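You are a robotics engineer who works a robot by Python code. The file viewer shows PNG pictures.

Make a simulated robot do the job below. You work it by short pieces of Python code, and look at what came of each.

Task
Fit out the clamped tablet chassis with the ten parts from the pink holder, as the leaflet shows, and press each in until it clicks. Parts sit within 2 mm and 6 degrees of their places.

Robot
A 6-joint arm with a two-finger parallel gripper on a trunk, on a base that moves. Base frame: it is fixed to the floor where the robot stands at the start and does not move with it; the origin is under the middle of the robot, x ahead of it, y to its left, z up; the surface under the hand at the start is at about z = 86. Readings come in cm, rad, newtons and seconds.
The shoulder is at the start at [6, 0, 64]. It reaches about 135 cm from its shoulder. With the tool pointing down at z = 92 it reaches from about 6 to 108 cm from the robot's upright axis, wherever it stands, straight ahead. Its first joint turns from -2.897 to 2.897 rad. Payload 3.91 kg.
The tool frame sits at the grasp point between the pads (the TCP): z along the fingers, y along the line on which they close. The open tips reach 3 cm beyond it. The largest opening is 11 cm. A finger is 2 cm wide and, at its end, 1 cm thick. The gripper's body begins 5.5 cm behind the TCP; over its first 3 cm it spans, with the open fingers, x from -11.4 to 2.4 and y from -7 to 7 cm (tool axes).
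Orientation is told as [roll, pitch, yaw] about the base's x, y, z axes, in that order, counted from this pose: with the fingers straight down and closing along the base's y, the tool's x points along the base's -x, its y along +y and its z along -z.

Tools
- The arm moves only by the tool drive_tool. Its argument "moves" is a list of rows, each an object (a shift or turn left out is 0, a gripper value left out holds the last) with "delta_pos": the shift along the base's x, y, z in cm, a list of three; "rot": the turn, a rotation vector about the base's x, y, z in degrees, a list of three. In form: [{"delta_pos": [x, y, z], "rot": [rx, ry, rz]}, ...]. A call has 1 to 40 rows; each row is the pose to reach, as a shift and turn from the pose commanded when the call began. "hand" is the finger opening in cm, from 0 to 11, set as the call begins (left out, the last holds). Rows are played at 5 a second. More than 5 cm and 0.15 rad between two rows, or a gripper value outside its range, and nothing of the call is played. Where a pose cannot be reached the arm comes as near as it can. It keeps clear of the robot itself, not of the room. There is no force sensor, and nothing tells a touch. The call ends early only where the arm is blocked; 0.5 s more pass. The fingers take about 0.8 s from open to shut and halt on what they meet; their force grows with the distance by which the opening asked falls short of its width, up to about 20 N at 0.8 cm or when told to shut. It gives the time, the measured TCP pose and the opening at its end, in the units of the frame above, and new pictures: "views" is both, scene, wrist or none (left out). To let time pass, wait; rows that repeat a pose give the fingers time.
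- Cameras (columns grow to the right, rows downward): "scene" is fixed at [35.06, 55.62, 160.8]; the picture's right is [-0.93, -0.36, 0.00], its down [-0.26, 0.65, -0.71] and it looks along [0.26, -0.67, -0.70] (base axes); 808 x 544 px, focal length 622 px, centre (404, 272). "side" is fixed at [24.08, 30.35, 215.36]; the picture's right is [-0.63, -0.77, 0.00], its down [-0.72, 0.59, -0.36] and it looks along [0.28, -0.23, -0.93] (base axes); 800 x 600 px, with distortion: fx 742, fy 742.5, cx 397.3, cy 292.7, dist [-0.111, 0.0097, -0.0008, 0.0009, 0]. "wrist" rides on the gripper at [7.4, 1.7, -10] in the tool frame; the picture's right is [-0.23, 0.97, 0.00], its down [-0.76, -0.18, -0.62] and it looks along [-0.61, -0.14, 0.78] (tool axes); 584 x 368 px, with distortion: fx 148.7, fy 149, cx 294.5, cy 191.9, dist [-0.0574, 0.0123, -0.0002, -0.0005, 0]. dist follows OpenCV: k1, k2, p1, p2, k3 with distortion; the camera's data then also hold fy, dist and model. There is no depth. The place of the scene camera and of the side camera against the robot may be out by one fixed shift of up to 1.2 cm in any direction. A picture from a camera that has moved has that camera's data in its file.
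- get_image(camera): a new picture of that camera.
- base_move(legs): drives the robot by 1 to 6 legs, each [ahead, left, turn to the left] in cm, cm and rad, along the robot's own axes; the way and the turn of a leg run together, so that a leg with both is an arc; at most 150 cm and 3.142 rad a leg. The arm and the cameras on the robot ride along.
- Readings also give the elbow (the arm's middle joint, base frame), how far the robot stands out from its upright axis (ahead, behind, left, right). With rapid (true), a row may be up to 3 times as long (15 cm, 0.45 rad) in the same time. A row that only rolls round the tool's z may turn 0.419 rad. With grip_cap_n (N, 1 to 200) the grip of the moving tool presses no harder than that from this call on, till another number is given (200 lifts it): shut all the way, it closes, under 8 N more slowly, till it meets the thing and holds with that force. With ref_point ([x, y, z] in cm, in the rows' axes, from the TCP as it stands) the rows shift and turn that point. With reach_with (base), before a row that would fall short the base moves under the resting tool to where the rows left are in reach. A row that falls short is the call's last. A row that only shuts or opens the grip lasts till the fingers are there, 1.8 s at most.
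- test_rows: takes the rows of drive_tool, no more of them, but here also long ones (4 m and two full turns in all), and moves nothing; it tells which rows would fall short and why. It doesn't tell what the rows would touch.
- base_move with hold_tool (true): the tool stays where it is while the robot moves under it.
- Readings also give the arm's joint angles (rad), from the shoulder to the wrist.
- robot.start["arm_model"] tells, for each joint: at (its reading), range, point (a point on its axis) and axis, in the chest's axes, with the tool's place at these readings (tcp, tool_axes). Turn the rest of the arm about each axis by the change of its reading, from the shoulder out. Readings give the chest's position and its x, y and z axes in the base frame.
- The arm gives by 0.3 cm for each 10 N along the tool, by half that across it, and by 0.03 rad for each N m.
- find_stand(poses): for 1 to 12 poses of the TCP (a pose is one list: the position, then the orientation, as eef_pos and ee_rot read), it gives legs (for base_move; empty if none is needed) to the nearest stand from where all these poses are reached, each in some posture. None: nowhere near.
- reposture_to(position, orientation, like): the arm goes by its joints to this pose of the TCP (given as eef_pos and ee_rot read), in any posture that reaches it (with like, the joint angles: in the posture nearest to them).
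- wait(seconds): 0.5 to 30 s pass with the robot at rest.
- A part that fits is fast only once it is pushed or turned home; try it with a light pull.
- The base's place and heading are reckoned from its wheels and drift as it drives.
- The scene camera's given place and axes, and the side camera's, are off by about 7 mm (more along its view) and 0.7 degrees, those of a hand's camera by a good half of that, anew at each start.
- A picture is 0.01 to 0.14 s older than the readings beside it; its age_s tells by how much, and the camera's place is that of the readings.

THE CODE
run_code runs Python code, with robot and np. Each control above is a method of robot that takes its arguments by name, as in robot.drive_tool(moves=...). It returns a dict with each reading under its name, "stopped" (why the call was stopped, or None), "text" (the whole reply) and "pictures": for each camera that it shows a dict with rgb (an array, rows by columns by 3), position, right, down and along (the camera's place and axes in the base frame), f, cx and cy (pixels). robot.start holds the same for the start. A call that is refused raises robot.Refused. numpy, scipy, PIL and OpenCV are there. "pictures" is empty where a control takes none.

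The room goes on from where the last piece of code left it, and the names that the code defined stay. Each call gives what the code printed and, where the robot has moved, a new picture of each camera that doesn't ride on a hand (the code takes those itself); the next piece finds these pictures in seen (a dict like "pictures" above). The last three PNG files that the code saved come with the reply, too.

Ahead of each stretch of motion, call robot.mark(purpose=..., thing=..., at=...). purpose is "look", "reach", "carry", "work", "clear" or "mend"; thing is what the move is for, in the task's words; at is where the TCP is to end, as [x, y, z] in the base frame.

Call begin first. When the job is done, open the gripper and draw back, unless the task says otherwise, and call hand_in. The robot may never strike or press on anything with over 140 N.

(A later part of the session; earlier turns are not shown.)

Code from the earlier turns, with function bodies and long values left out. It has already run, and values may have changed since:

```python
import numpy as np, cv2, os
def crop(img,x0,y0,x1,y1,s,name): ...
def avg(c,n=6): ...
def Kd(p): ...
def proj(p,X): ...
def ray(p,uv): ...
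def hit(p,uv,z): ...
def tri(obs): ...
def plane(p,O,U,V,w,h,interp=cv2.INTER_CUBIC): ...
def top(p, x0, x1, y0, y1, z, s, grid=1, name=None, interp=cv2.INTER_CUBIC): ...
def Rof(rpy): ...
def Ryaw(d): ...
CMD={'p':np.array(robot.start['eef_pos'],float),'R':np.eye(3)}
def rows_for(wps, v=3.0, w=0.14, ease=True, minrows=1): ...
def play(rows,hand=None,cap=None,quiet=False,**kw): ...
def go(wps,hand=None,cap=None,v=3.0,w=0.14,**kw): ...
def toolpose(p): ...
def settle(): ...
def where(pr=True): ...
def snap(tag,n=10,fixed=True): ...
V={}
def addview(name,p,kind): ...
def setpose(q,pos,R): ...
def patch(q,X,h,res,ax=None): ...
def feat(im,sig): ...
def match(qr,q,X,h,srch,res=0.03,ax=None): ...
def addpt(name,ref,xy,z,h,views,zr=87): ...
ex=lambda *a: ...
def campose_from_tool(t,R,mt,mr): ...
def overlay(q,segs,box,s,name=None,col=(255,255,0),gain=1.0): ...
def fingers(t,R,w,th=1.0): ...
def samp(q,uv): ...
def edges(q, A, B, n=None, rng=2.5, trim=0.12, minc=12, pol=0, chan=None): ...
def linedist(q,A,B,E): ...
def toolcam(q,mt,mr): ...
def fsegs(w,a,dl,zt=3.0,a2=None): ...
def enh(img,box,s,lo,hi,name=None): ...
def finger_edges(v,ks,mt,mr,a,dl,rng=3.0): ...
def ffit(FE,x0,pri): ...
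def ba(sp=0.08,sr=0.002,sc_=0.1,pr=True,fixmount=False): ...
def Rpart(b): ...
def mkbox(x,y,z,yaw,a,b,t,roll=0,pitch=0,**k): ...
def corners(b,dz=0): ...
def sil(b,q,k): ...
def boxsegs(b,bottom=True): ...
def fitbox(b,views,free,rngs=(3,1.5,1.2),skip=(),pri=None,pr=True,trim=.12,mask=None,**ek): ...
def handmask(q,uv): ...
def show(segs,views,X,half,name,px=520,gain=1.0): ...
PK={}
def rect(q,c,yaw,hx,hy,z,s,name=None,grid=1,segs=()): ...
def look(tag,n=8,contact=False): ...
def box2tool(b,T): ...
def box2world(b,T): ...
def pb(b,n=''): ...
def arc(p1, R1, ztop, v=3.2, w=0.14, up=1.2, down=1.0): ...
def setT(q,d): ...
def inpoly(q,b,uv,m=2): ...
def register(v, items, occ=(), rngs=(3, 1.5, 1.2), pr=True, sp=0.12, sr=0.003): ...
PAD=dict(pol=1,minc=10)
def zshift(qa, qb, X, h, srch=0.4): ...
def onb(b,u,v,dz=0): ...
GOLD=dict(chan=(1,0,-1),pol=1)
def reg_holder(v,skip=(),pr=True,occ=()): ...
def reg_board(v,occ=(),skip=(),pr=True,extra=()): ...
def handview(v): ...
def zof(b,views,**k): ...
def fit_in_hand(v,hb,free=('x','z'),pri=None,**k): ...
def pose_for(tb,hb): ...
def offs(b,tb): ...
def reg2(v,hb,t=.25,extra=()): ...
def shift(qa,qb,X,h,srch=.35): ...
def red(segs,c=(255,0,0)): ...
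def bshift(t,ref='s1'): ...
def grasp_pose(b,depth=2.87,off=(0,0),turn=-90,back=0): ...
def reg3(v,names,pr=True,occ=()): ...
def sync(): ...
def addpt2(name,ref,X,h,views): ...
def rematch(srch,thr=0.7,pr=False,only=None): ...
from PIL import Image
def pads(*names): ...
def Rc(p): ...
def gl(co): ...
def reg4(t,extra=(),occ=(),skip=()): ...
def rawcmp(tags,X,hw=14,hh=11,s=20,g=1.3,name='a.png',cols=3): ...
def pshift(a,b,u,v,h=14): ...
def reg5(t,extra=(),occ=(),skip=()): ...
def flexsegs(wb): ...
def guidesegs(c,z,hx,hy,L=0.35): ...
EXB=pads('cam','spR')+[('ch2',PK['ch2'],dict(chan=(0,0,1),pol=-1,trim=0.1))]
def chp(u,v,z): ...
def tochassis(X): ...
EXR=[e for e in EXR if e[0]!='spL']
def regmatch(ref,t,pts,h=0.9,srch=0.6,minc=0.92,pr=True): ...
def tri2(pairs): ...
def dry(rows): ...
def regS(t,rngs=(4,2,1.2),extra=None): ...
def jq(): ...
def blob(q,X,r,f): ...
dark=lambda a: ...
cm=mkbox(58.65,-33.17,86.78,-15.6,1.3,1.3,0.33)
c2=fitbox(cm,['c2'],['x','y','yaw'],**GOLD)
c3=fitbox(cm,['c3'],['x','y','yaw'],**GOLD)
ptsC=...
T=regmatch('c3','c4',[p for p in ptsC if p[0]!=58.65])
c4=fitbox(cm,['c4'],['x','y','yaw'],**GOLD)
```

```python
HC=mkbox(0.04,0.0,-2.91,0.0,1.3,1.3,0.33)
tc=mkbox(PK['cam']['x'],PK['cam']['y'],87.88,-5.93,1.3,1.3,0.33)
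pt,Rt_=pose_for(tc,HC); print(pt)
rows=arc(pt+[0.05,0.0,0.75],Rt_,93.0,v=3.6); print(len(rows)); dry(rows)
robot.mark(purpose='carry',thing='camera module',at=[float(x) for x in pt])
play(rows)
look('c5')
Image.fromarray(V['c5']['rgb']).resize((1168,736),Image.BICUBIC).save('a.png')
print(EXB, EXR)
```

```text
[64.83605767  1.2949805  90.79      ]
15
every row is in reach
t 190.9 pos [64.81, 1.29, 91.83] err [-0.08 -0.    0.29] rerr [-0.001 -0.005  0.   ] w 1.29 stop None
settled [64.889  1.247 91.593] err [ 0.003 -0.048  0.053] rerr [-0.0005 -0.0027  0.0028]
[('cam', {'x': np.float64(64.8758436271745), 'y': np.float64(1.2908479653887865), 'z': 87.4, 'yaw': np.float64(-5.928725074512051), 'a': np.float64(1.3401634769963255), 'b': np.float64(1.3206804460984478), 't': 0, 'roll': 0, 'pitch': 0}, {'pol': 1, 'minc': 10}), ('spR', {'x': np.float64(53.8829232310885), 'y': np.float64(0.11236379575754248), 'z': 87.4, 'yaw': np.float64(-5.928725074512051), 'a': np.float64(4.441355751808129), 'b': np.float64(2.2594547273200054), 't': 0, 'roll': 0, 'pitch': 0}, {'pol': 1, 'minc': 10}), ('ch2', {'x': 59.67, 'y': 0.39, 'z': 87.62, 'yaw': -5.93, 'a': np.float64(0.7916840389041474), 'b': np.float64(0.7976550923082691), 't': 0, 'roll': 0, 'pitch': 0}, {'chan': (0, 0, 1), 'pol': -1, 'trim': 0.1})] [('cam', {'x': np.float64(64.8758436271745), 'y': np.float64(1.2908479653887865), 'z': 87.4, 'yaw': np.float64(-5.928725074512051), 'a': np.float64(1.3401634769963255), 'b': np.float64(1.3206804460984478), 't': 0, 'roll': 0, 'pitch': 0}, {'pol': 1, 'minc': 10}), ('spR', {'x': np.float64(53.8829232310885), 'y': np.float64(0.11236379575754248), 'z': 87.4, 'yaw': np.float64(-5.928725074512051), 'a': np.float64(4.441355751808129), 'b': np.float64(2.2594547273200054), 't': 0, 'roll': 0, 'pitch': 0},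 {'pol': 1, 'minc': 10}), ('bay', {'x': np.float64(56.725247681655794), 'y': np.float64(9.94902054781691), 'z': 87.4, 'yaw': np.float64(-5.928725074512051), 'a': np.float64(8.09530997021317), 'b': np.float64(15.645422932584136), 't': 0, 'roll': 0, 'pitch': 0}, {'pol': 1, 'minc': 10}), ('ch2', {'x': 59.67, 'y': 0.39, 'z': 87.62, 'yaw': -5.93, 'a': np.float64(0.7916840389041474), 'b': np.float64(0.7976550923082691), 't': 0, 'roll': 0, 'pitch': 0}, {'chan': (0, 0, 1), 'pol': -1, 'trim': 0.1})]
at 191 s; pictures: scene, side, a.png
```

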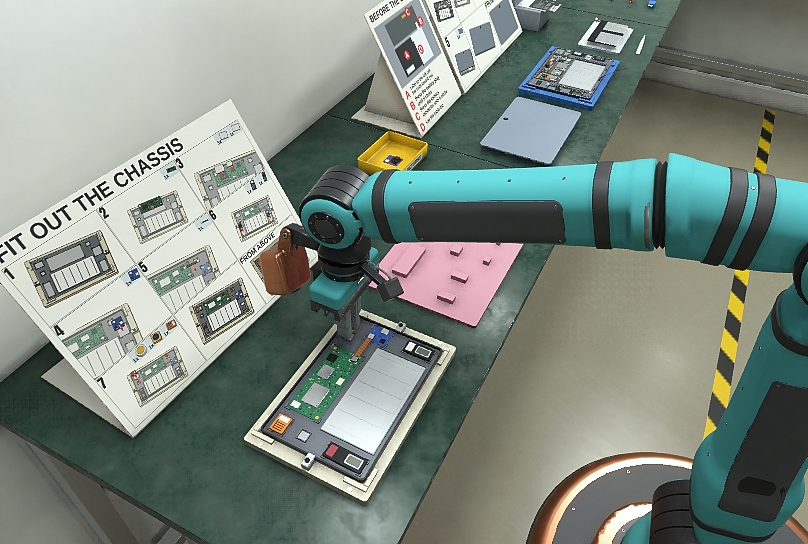

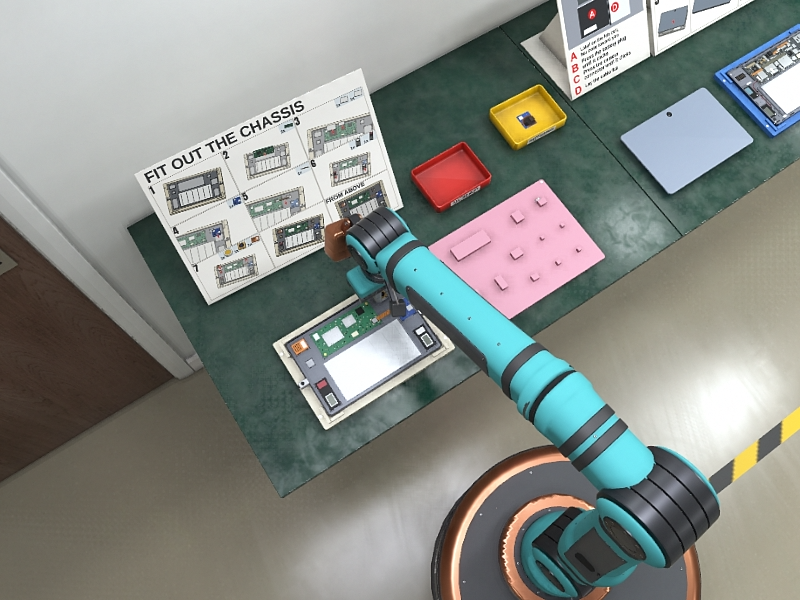

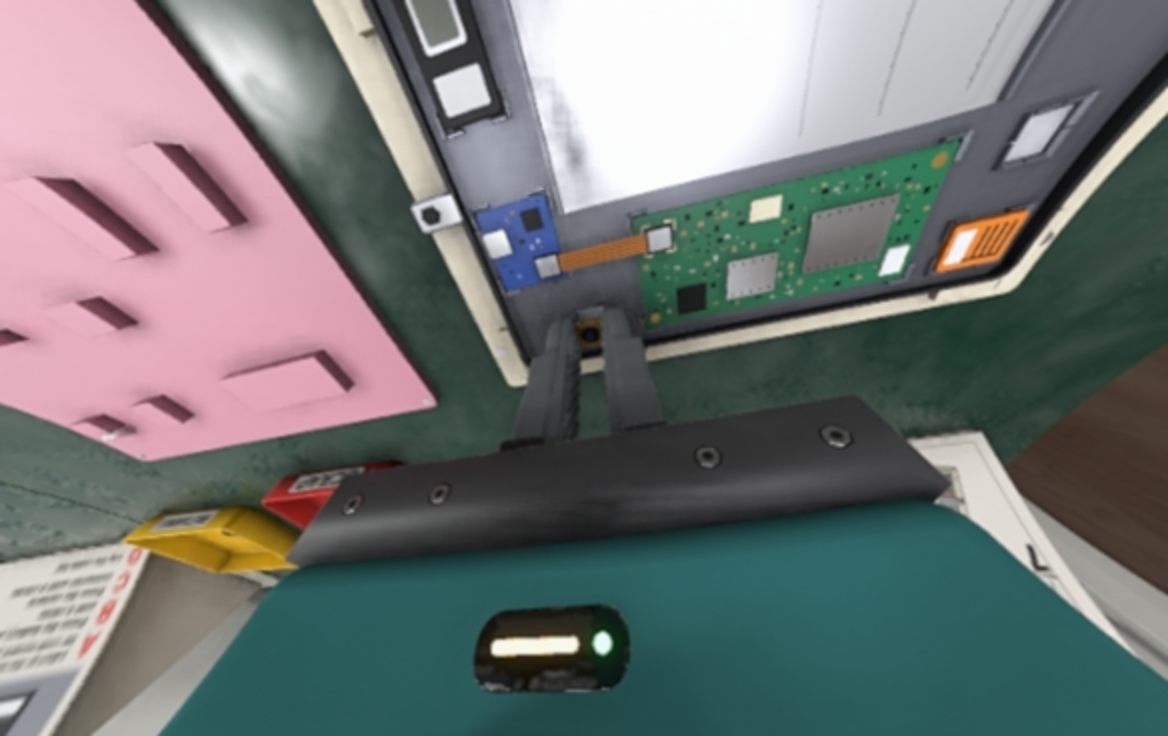

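```python
EXC=[e for e in EXR if e[0] in('bay','ch2')]+pads('coin')
reg5('c5',extra=EXC); T=V['c5']['T']
wb=box2world(HC,T); d,_=offs(wb,tc)
q=V['c5']
for t in ('c4','c5'):
    uv=blob(V[t],np.array([box2world(HC,V[t]['T'])[k] for k in 'xyz']),4,lambda a:a[...,2]-a[...,0]-2); print(t,uv)
pk=dict(PK['cam'])
show(boxsegs(wb)+boxsegs(pk)+boxsegs(PK['ch2'])+boxsegs(PK['kc']),['c5'],[64.0,1.6,87.6],5.5,'a.png',px=1100,gain=1.5)
show(boxsegs(wb)+boxsegs(pk),['c5','c5_scene'],[64.8,1.3,87.9],2.0,'b.png',px=800,gain=1.7)
```

```text
c5 T [64.865  1.152 91.71 ] d [-0.024 -0.096  0.117] [-0.0045  0.0033 -0.0027] vs cmd [-0.021 -0.143  0.17 ] [-0.0051  0.0007  0.0002] sd [0.013 0.01  0.024]
    bd0:40/0.31 bd1:40/-0.26 bd2:30/-0.60 bd3:40/0.14 wc0:7/0.39 wc1:5/0.22 wc2:7/-0.03 wc3:5/-0.02 cc0:5/-0.30 cc1:7/0.17 cc2:5/0.56 cc3:7/-0.03 kc0:8/-0.43 kc1:10/-0.02 kc2:8/-0.10 kc3:9/-0.11 bay2:35/0.07 bay3:40/-0.20 ch20:7/0.05 ch21:6/-0.01 ch22:7/-0.09 ch23:6/0.09 coin0:14/-0.80 coin1:13/-0.09 coin2:12/-0.74 coin3:11/0.19
to go [-0.027  0.158 -0.92 ] deg [ 0.29 -0.04 -0.01]
c4 [294.63953488 167.03488372]
c5 [294.64444444 167.01481481]
at 191 s; pictures: a.png, b.png
```

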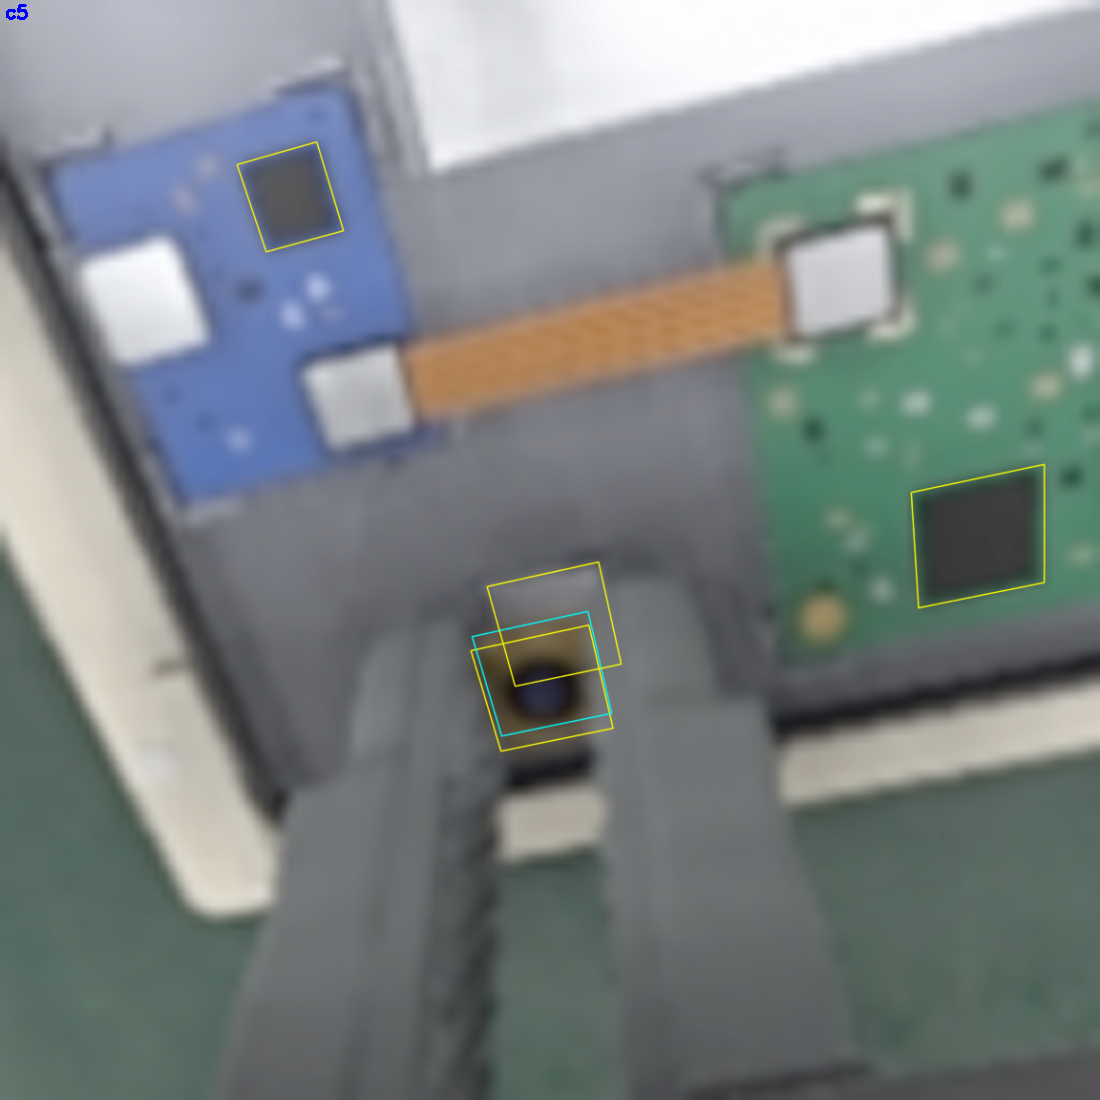

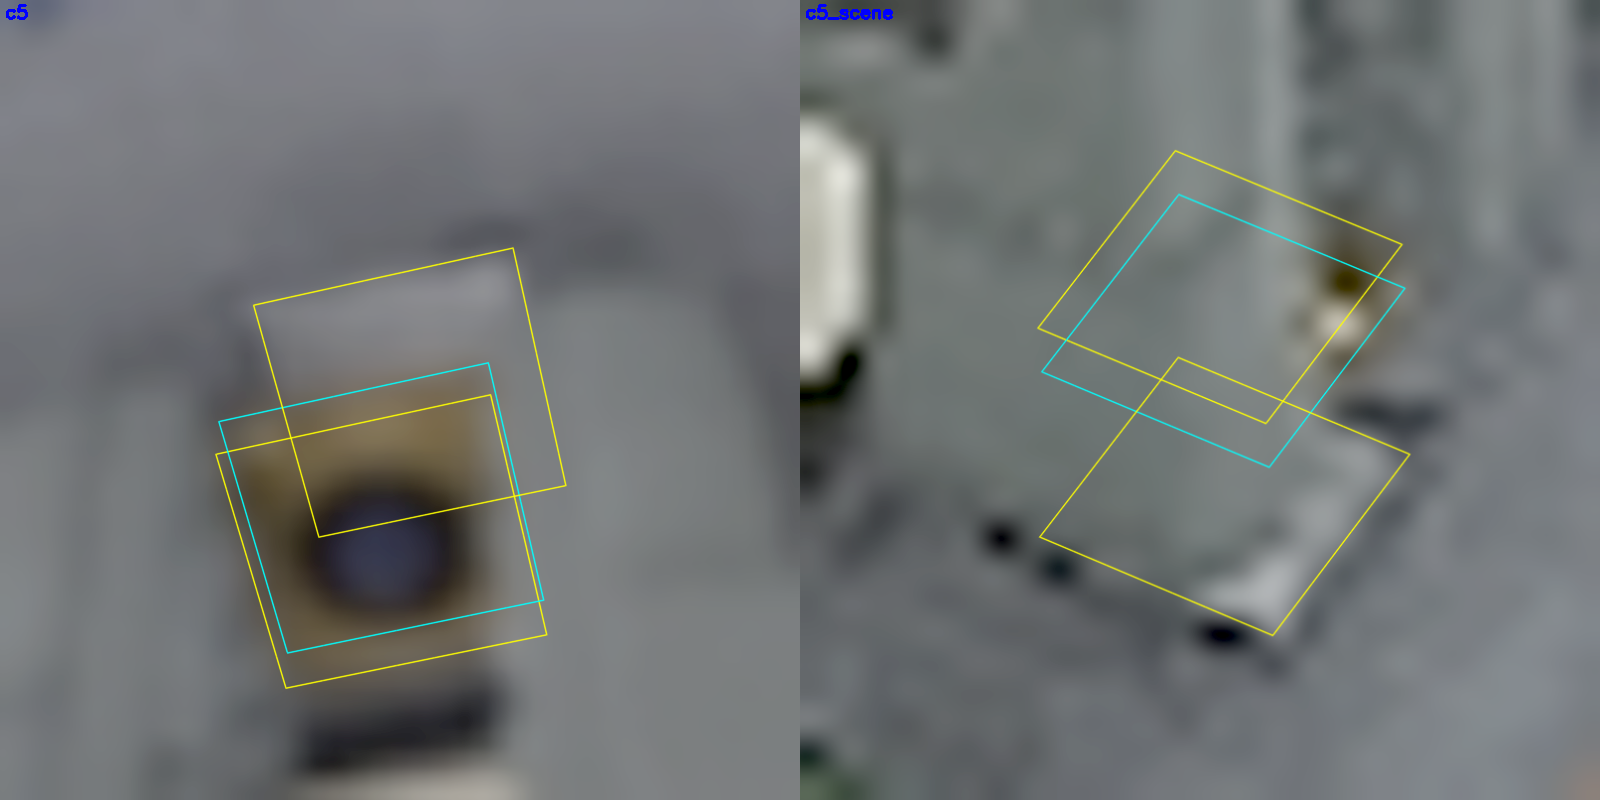

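```python
Xp=np.array([PK['cam']['x'],PK['cam']['y'],87.4]); cc_=[]
for k,q in V.items():
    if q.get('kind')=='wrist' and 'position' in q:
        d=np.linalg.norm(q['position']-Xp)
        if d<18.5:
            uv=proj(q,Xp)
            if not handmask(q,uv[None])[0] and 20<uv[1]<340: cc_.append(k); print(k,round(d,1),uv.round(0),(q['position']-Xp).round(1))
q=V['c5']; Xl=hit(q,np.array([294.64,167.02]),wb['z']+0.01)[0]; print('lens in hand',T[1].T@(Xl-T[0]))
q=V['c3']; Xl=hit(q,blob(q,(58.65,-33.17,86.78),4,lambda a:a[...,2]-a[...,0]-2),86.79)[0]; print('lens c3',Xl,c3['x'],c3['y'])
```

```text
u0 16.9 [333. 115.] [-2.6  4.2 16.2]
u4 14.8 [334. 123.] [-2.3  4.6 13.8]
u5 13.7 [336. 127.] [-2.2  4.6 12.7]
u6 13.7 [336. 127.] [-2.2  4.6 12.7]
u7 13.7 [337. 127.] [-2.3  4.6 12.7]
u8 14.7 [337. 136.] [-2.2  5.4 13.5]
u9 14.1 [336. 141.] [-1.9  5.5 12.8]
u10 16.2 [330. 138.] [-1.7  5.9 14.9]
u11 14.0 [340. 130.] [-2.4  4.8 13. ]
u12 13.9 [342. 130.] [-2.5  4.7 12.9]
u13 14.6 [340. 127.] [-2.5  4.6 13.6]
f4 17.3 [328. 182.] [-0.4 10.4 13.9]
f5 16.7 [331. 185.] [-0.5 10.3 13.1]
f7 17.3 [293. 186.] [-9.5  3.7 13.9]
f8 16.5 [293. 190.] [-9.5  3.7 13. ]
f9 17.3 [292. 186.] [-9.5  3.8 13.9]
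c5 15.4 [296. 159.] [-6.5  2.1 13.8]
lens in hand [ 0.05303668 -0.01318736 -2.90022967]
lens c3 [ 58.65795112 -33.18515767  86.79      ] 58.65283058192251 -33.16920177083075
at 191 s; pictures: none, as the robot has not moved
```

```python
pk=dict(PK['cam']); g_=dict(pk,z=87.67,a=1.9,b=1.9)
show(boxsegs(pk)+boxsegs(g_),['u5','u9','f5','f8','c1_scene','c1_side'],Xp,1.7,'a.png',px=560,gain=1.5)
print(fitbox(pk,['u4','u5','u9','u11','f5','f8','f9','c1_scene','c1_side'],['x','y','a','b'],**PAD))
```

```text
x=64.879±0.003 y=1.278±0.003 a=1.331±0.006 b=1.321±0.006
    u40:8/-0.07 u41:9/0.04 u42:9/-0.08 u43:9/0.01 u50:10/0.05 u51:10/-0.01 u52:10/-0.00 u53:10/0.01 u90:10/0.05 u91:9/0.01 u92:9/-0.11 u93:9/0.13 u110:10/0.10 u111:9/0.07 u112:9/0.02 u113:9/-0.07 f50:7/0.02 f52:5/0.01 f53:6/-0.02 f80:6/-0.15 f81:7/-0.02 f82:6/0.20 f83:7/0.04 f90:5/-0.18 f91:7/-0.12 f92:5/0.12 f93:6/-0.03 c1_scene0:5/0.00 c1_scene1:4/-0.02 c1_scene2:5/-0.12 c1_scene3:4/0.04 c1_side0:4/0.02 c1_side1:4/-0.03 c1_side2:4/-0.03 c1_side3:4/-0.01
{'x': np.float64(64.8788045235286), 'y': np.float64(1.277610844514389), 'z': 87.4, 'yaw': np.float64(-5.928725074512051), 'a': np.float64(1.330807162357138), 'b': np.float64(1.3213981852138246), 't': 0, 'roll': 0, 'pitch': 0}
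at 191 s; pictures: a.png
```

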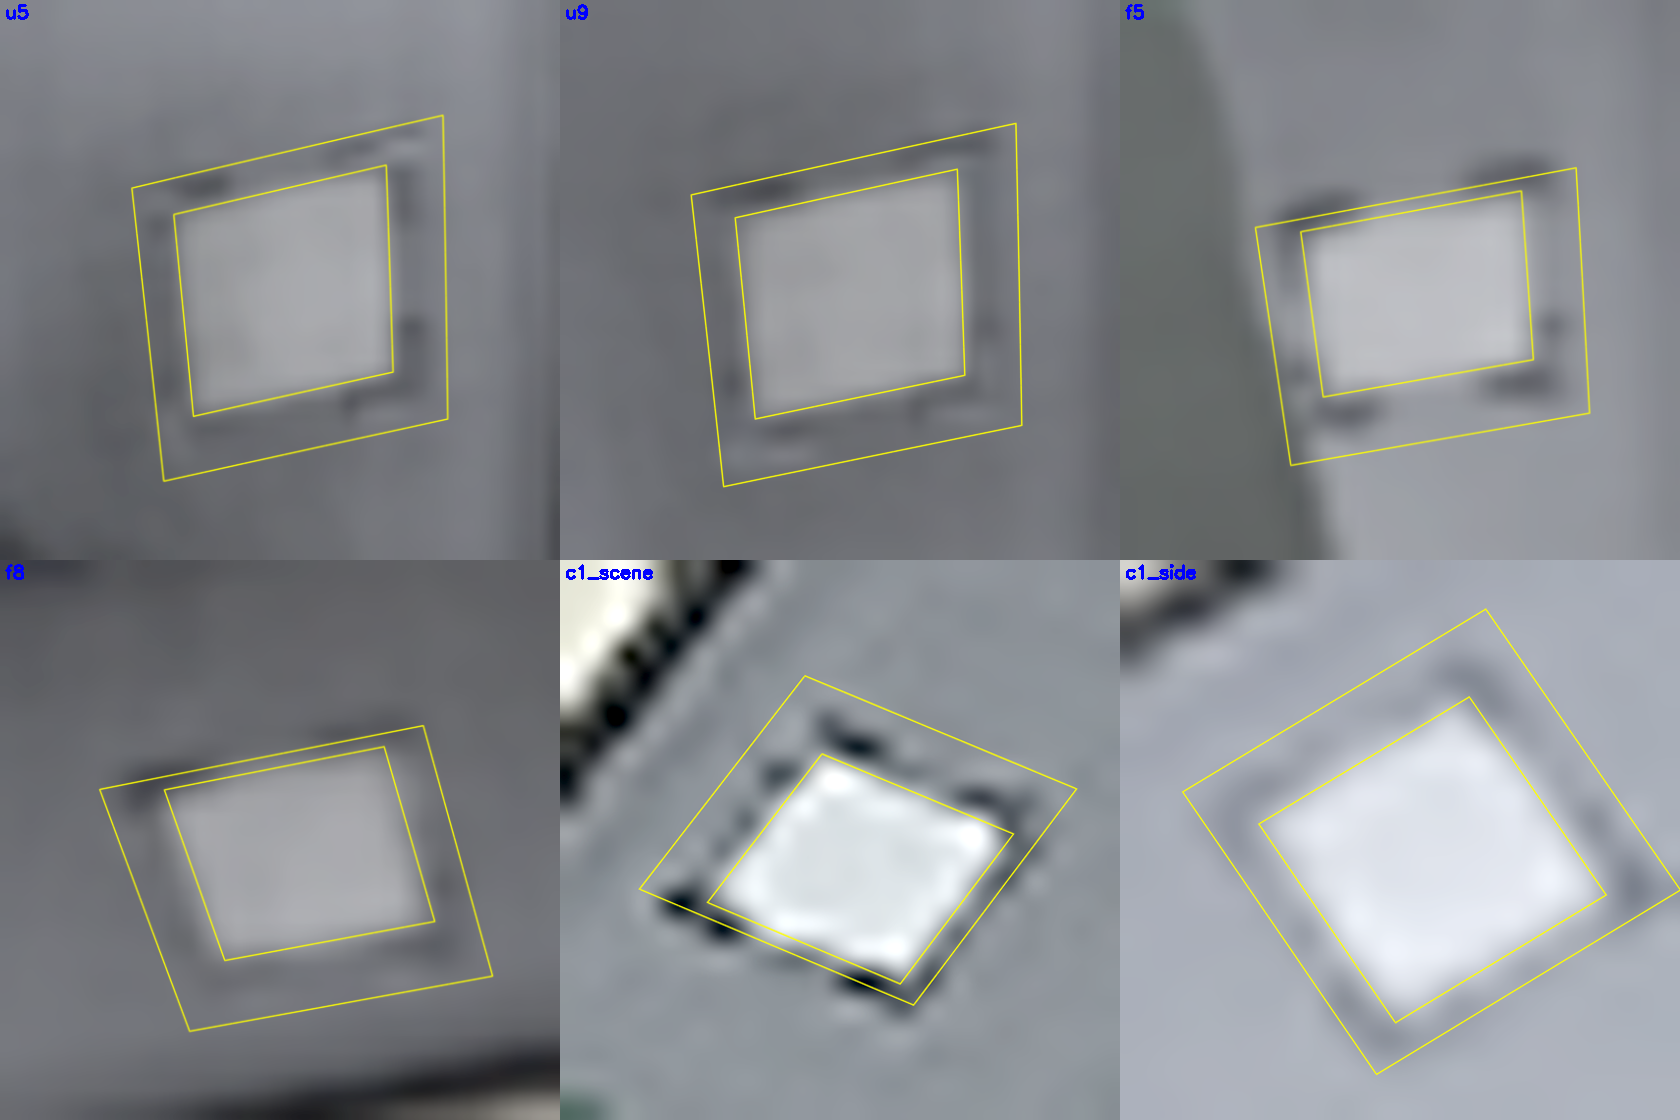

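```python
tc.update(x=64.878,y=1.283); HC.update(x=0.048)
go([(CMD['p']+[-0.035,0.15,-0.35],CMD['R']),(CMD['p']+[-0.035,0.15,-0.80],CMD['R'])],v=0.5)
look('c6')
ptsM=[(59.67,0.39,87.62),(61.548,0.345,87.85),(62.07,5.18,87.85),(65.29,6.16,87.62),(62.33,9.58,87.71),(64.98,8.9,87.75),(66.3,4.3,87.53),(59.0,2.2,87.5),(60.3,-1.6,87.7),(55.2,0.0,87.7),(61.8,2.8,87.8),(64.5,13.0,87.7)]
T=regmatch('c5','c6',ptsM); wb=box2world(HC,T); d,_=offs(wb,tc)
reg5('c6',extra=EXC); T=V['c6']['T']; wb=box2world(HC,T); d,_=offs(wb,tc)
print(blob(V['c6'],np.array([wb[k] for k in 'xyz']),4,lambda a:a[...,2]-a[...,0]-2))
```

```text
t 191.7 pos [64.87, 1.59, 91.04] err [0.02 0.15 0.3 ] rerr [-0.001 -0.001 -0.002] w 1.29 stop None
settled [64.82   1.517 90.798] err [-0.031  0.073  0.058] rerr [-0.0011 -0.0032  0.0009]
c6 T [64.842  1.347 90.861] d [ 0.022  -0.17    0.0631 -0.0031  0.0036 -0.0008] n 11 res px [ 0.15  0.06 -0.05 -0.07 -0.04  0.07  0.19 -0.11 -0.02  0.01  0.01 -0.16
  0.    0.18 -0.02 -0.    0.01 -0.19 -0.41  0.13 -4.94  1.72]
to go [-0.01  -0.047 -0.071] deg [ 0.24 -0.02 -0.01]
c6 T [64.843  1.367 90.872] d [ 0.023 -0.15   0.074] [-0.0059  0.0036 -0.0014] vs cmd [-0.008 -0.078  0.132] [-0.0071  0.0004 -0.0005] sd [0.011 0.008 0.022]
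    bd0:40/0.15 bd1:40/-0.23 bd2:31/-0.68 bd3:40/0.12 wc0:7/0.24 wc1:5/0.10 wc2:7/0.02 wc3:5/0.07 cc0:5/-0.39 cc1:8/0.38 cc2:5/0.33 cc3:8/-0.04 kc0:8/-0.52 kc1:10/0.09 kc2:8/-0.03 kc3:9/0.01 bay2:34/0.06 bay3:40/-0.21 ch20:7/0.15 ch21:6/-0.01 ch22:7/-0.07 ch23:6/0.06 coin0:3/-1.15 coin1:15/0.02 coin2:14/-0.72 coin3:12/0.19
to go [-0.012 -0.058 -0.082] deg [ 0.41 -0.02  0.03]
[294.64864865 167.0472973 ]
at 192 s; pictures: scene, side
```

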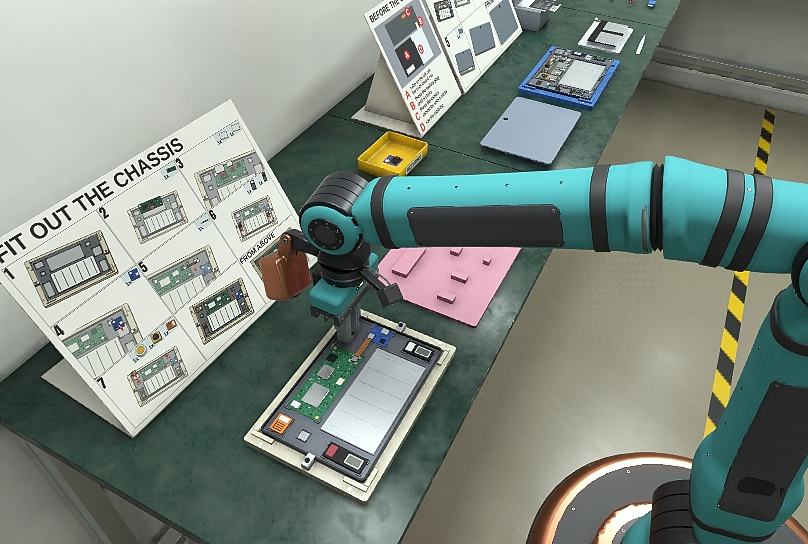

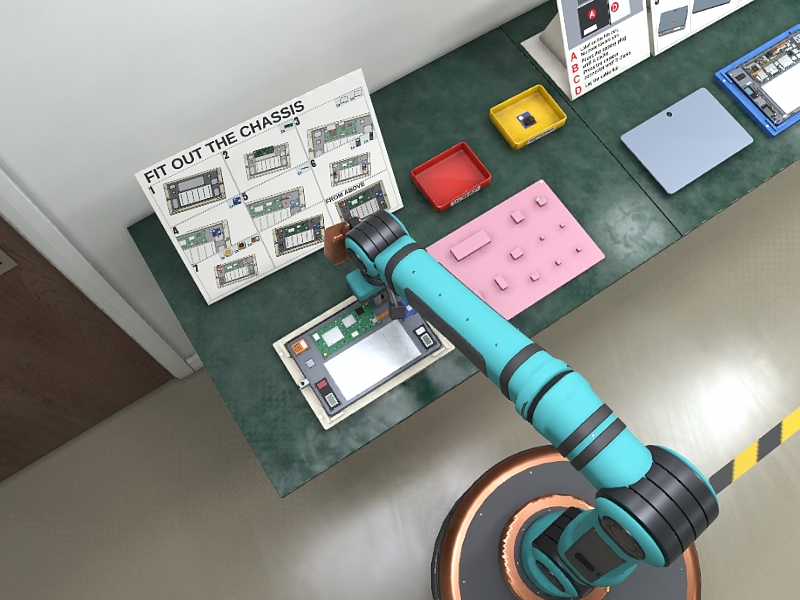

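```python
robot.mark(purpose='clear',thing='camera module',at=[64.84,1.33,90.86])
play([(CMD['p'],CMD['R'])],hand=1.75)
look('c7'); T=regmatch('c6','c7',ptsM)
uv=blob(V['c7'],(tc['x'],tc['y'],87.85),4,lambda a:a[...,2]-a[...,0]-2); print(uv)
for z in (87.73,87.83,87.93): print(hit(V['c7'],uv,z))
show(boxsegs(dict(tc,z=87.83)),['c6','c7'],[64.8,1.3,87.9],1.8,'a.png',px=800,gain=1.8)
```

```text
t 192.3 pos [64.86, 1.56, 91.03] err [0.01 0.12 0.29] rerr [-0.001 -0.001 -0.002] w 1.74 stop None
settled [64.813  1.496 90.783] err [-0.038  0.051  0.043] rerr [-0.0014 -0.0024  0.001 ]
c7 T [64.84   1.331 90.843] d [ 0.0271 -0.1649  0.0596 -0.0024  0.0055 -0.001 ] n 11 res px [ 0.05 -0.02  0.02  0.02  0.1  -0.04 -0.09  0.   -0.12  0.04 -0.21  0.1
  0.2   0.36 -0.05  0.01 -0.06 -0.02  0.03 -0.03  0.12 -0.25]
[293.9929078  167.22695035]
[[64.99526609  1.19617788 87.73      ]]
[[64.94282975  1.21518252 87.83      ]]
[[64.89039342  1.23418716 87.93      ]]
at 192 s; pictures: scene, side, a.png
```

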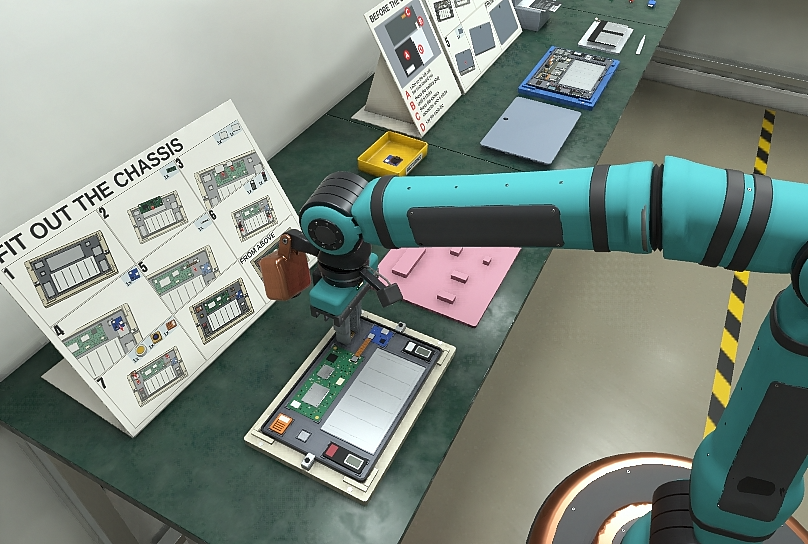

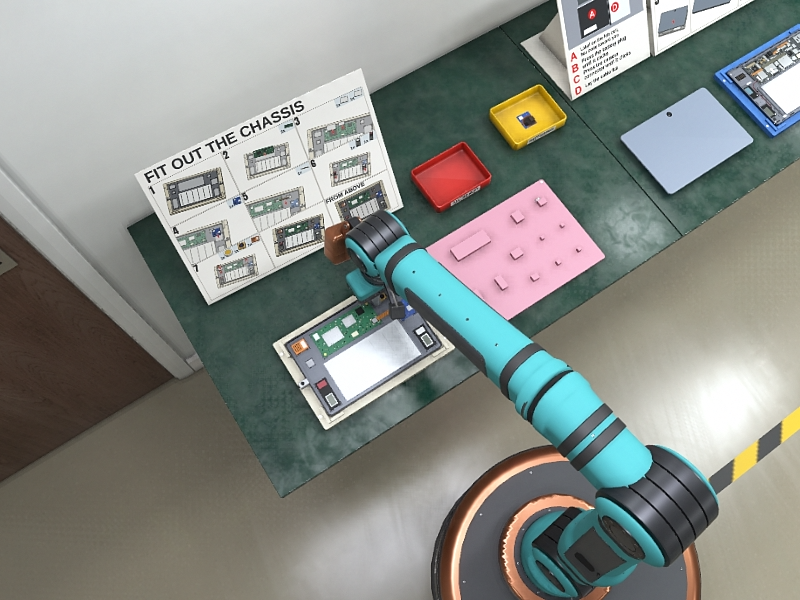

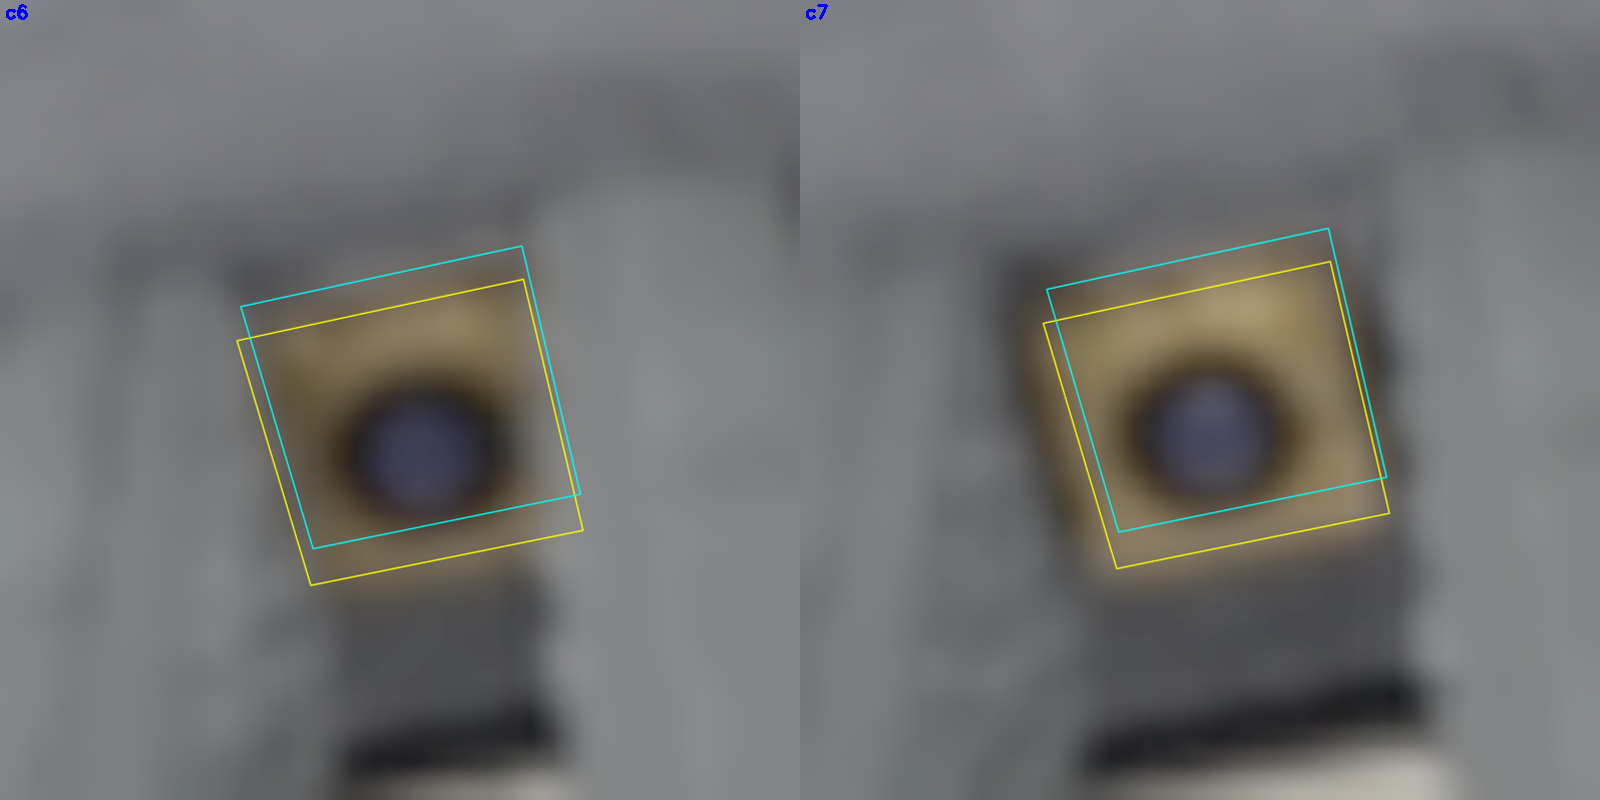

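```python
robot.mark(purpose='work',thing='camera module',at=[64.88,1.28,90.8])
p=CMD['p'].copy(); R=CMD['R']; pc=p+[0.04,-0.04,0]
play([(np.r_[p[:2],91.15],R),(np.r_[pc[:2],91.6],R)])
look('c8'); T=regmatch('c6','c8',ptsM)
uv=blob(V['c8'],(tc['x'],tc['y'],87.85),4,lambda a:a[...,2]-a[...,0]-2); print(uv)
for z in (87.73,87.83,87.93): print(hit(V['c8'],uv,z))
show(boxsegs(dict(tc,z=87.88)),['c8','c8_scene','c8_side'],[64.8,1.3,87.9],1.6,'a.png',px=560,gain=1.8)
```

```text
t 193.2 pos [64.82, 1.59, 91.81] err [-0.07  0.19  0.21] rerr [-0.001 -0.001 -0.002] w 1.74 stop None
settled [64.763  1.437 91.617] err [-0.128  0.032  0.017] rerr [-0.0018 -0.0013  0.0017]
c8 T [64.814  1.37  91.736] d [ 0.0515 -0.0677  0.1185 -0.0027  0.0037 -0.002 ] n 11 res px [ 0.03 -0.05  0.04  0.1   0.04 -0.08 -0.06  0.04 -0.02 -0.01 -0.13  0.11
  0.2   0.9   0.02  0.02 -0.13 -0.02  2.4  -0.51  1.42 -1.22]
[293.72027972 163.11188811]
[[64.98732457  1.19181717 87.73      ]]
[[64.93814184  1.20995816 87.83      ]]
[[64.88895912  1.22809915 87.93      ]]
at 193 s; pictures: scene, side, a.png
```

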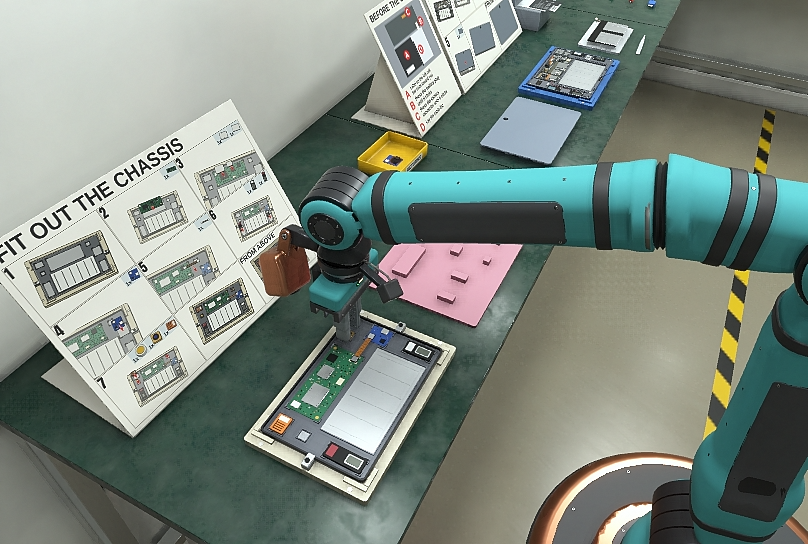

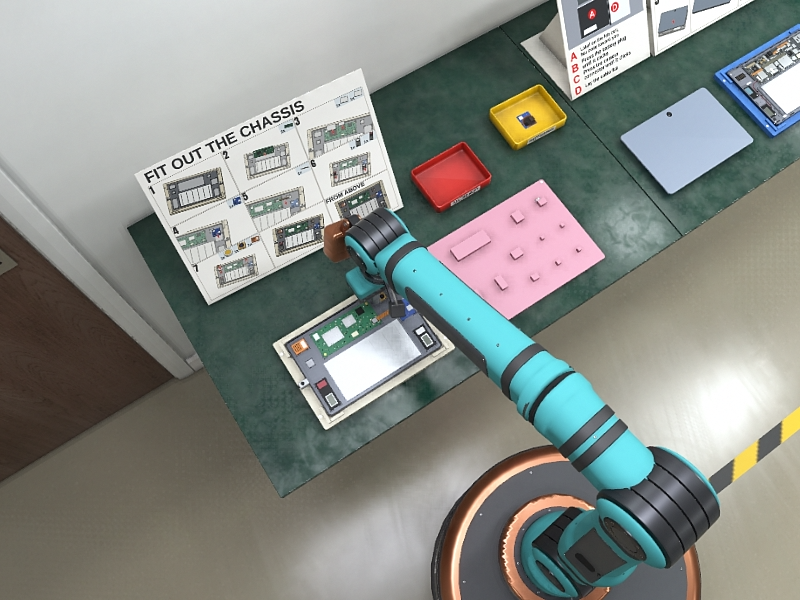

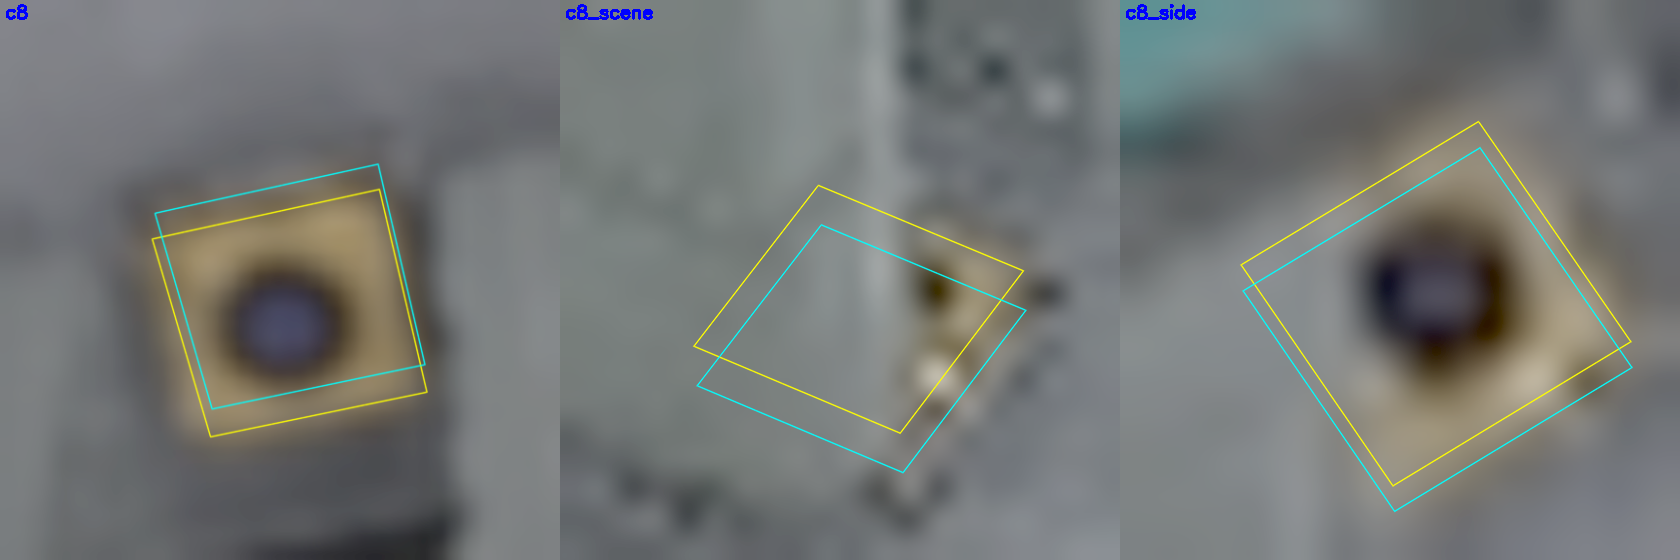

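```python
pc=CMD['p'][:2]+np.array([0.04,-0.06]); R=CMD['R']
play([(np.r_[pc,z],R) for z in (91.55,91.3,91.0,90.7,90.4,90.1)],hand=0,cap=200)
look('c9',contact=True); T9=regmatch('c6','c9',ptsM)
```

```text
t 194.9 pos [64.84, 1.61, 91.0] err [-0.09  0.27  0.9 ] rerr [-0.001 -0.003 -0.002] w 0.0 stop None
settled [64.958  1.449 90.83 ] err [0.027 0.104 0.73 ] rerr [-0.0008 -0.005   0.0006]
c9 T [64.959  1.335 90.889] d [ 0.001  -0.1142  0.0582 -0.002   0.005  -0.0006] n 11 res px [-0.05 -0.11  0.08  0.17  0.08 -0.06 -0.07 -0.01 -0.11  0.04 -0.17  0.05
  0.11  0.04 -0.    0.03 -0.05 -0.01  2.25 -0.46  0.61 -0.85]
at 195 s; pictures: scene, side
```

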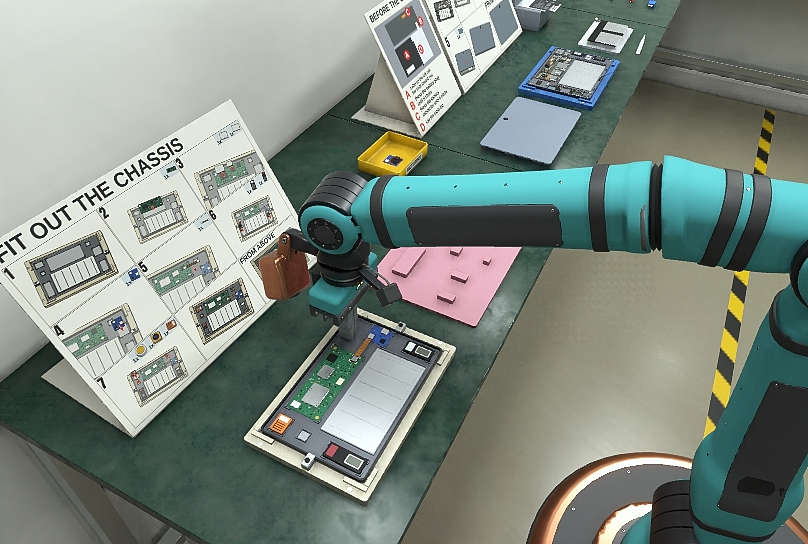

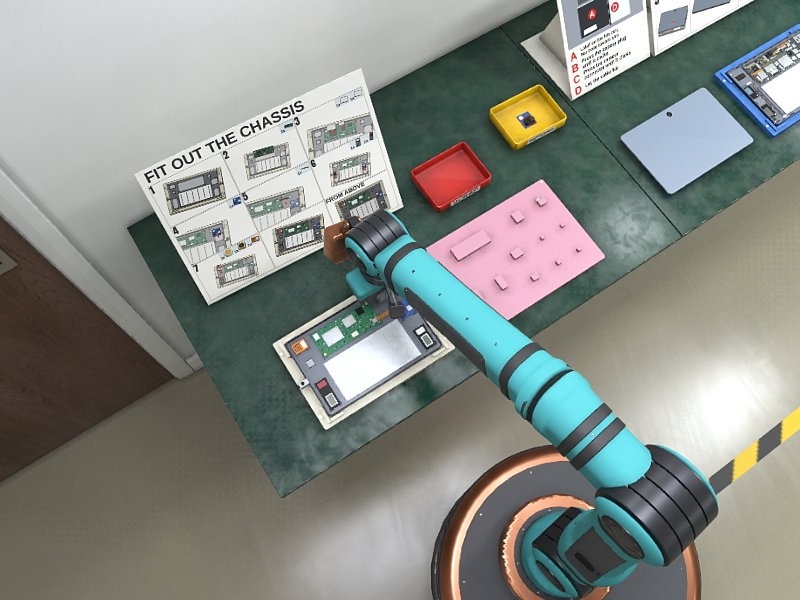

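```python
robot.mark(purpose='clear',thing='camera module',at=[64.9,1.3,91.9])
play([(np.r_[pc,90.7],R),(np.r_[pc,91.15],R)])
play([(np.r_[pc,91.5],R),(np.r_[pc,91.9],R)],hand=2.2)
look('c10'); T=regmatch('c6','c10',ptsM)
uv=blob(V['c10'],(tc['x'],tc['y'],87.85),4,lambda a:a[...,2]-a[...,0]-2); print(uv)
for z in (87.73,87.83,87.93): print(hit(V['c10'],uv,z))
show(boxsegs(dict(tc,z=87.88)),['c8','c8_scene','c8_side','c10','c10_scene','c10_side'],[64.8,1.3,87.9],1.6,'a.png',px=560,gain=1.8)
```

```text
t 195.7 pos [64.74, 1.57, 91.33] err [-0.19  0.23  0.18] rerr [-0.001 -0.001 -0.002] w 0.0 stop None
t 196.5 pos [64.83, 1.48, 92.02] err [-0.1   0.14  0.12] rerr [-0.001  0.    -0.002] w 2.19 stop None
settled [64.959  1.369 91.914] err [0.028 0.024 0.014] rerr [-0.0003  0.      0.0013]
c10 T [64.937  1.273 91.991] d [-0.0216 -0.0955  0.0768  0.0043  0.001   0.0005] n 10 res px [-0.03 -0.14  0.09  0.06 -0.18 -0.04 -0.53 -0.25 -0.8   0.04 -1.04  0.11
  0.17 -0.01  0.02  0.05 -0.04  0.    0.13 -2.05]
[294.34572491 160.2267658 ]
[[64.95434171  1.2548566  87.73      ]]
[[64.90710482  1.27081345 87.83      ]]
[[64.85986793  1.2867703  87.93      ]]
at 197 s; pictures: scene, side, a.png
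```

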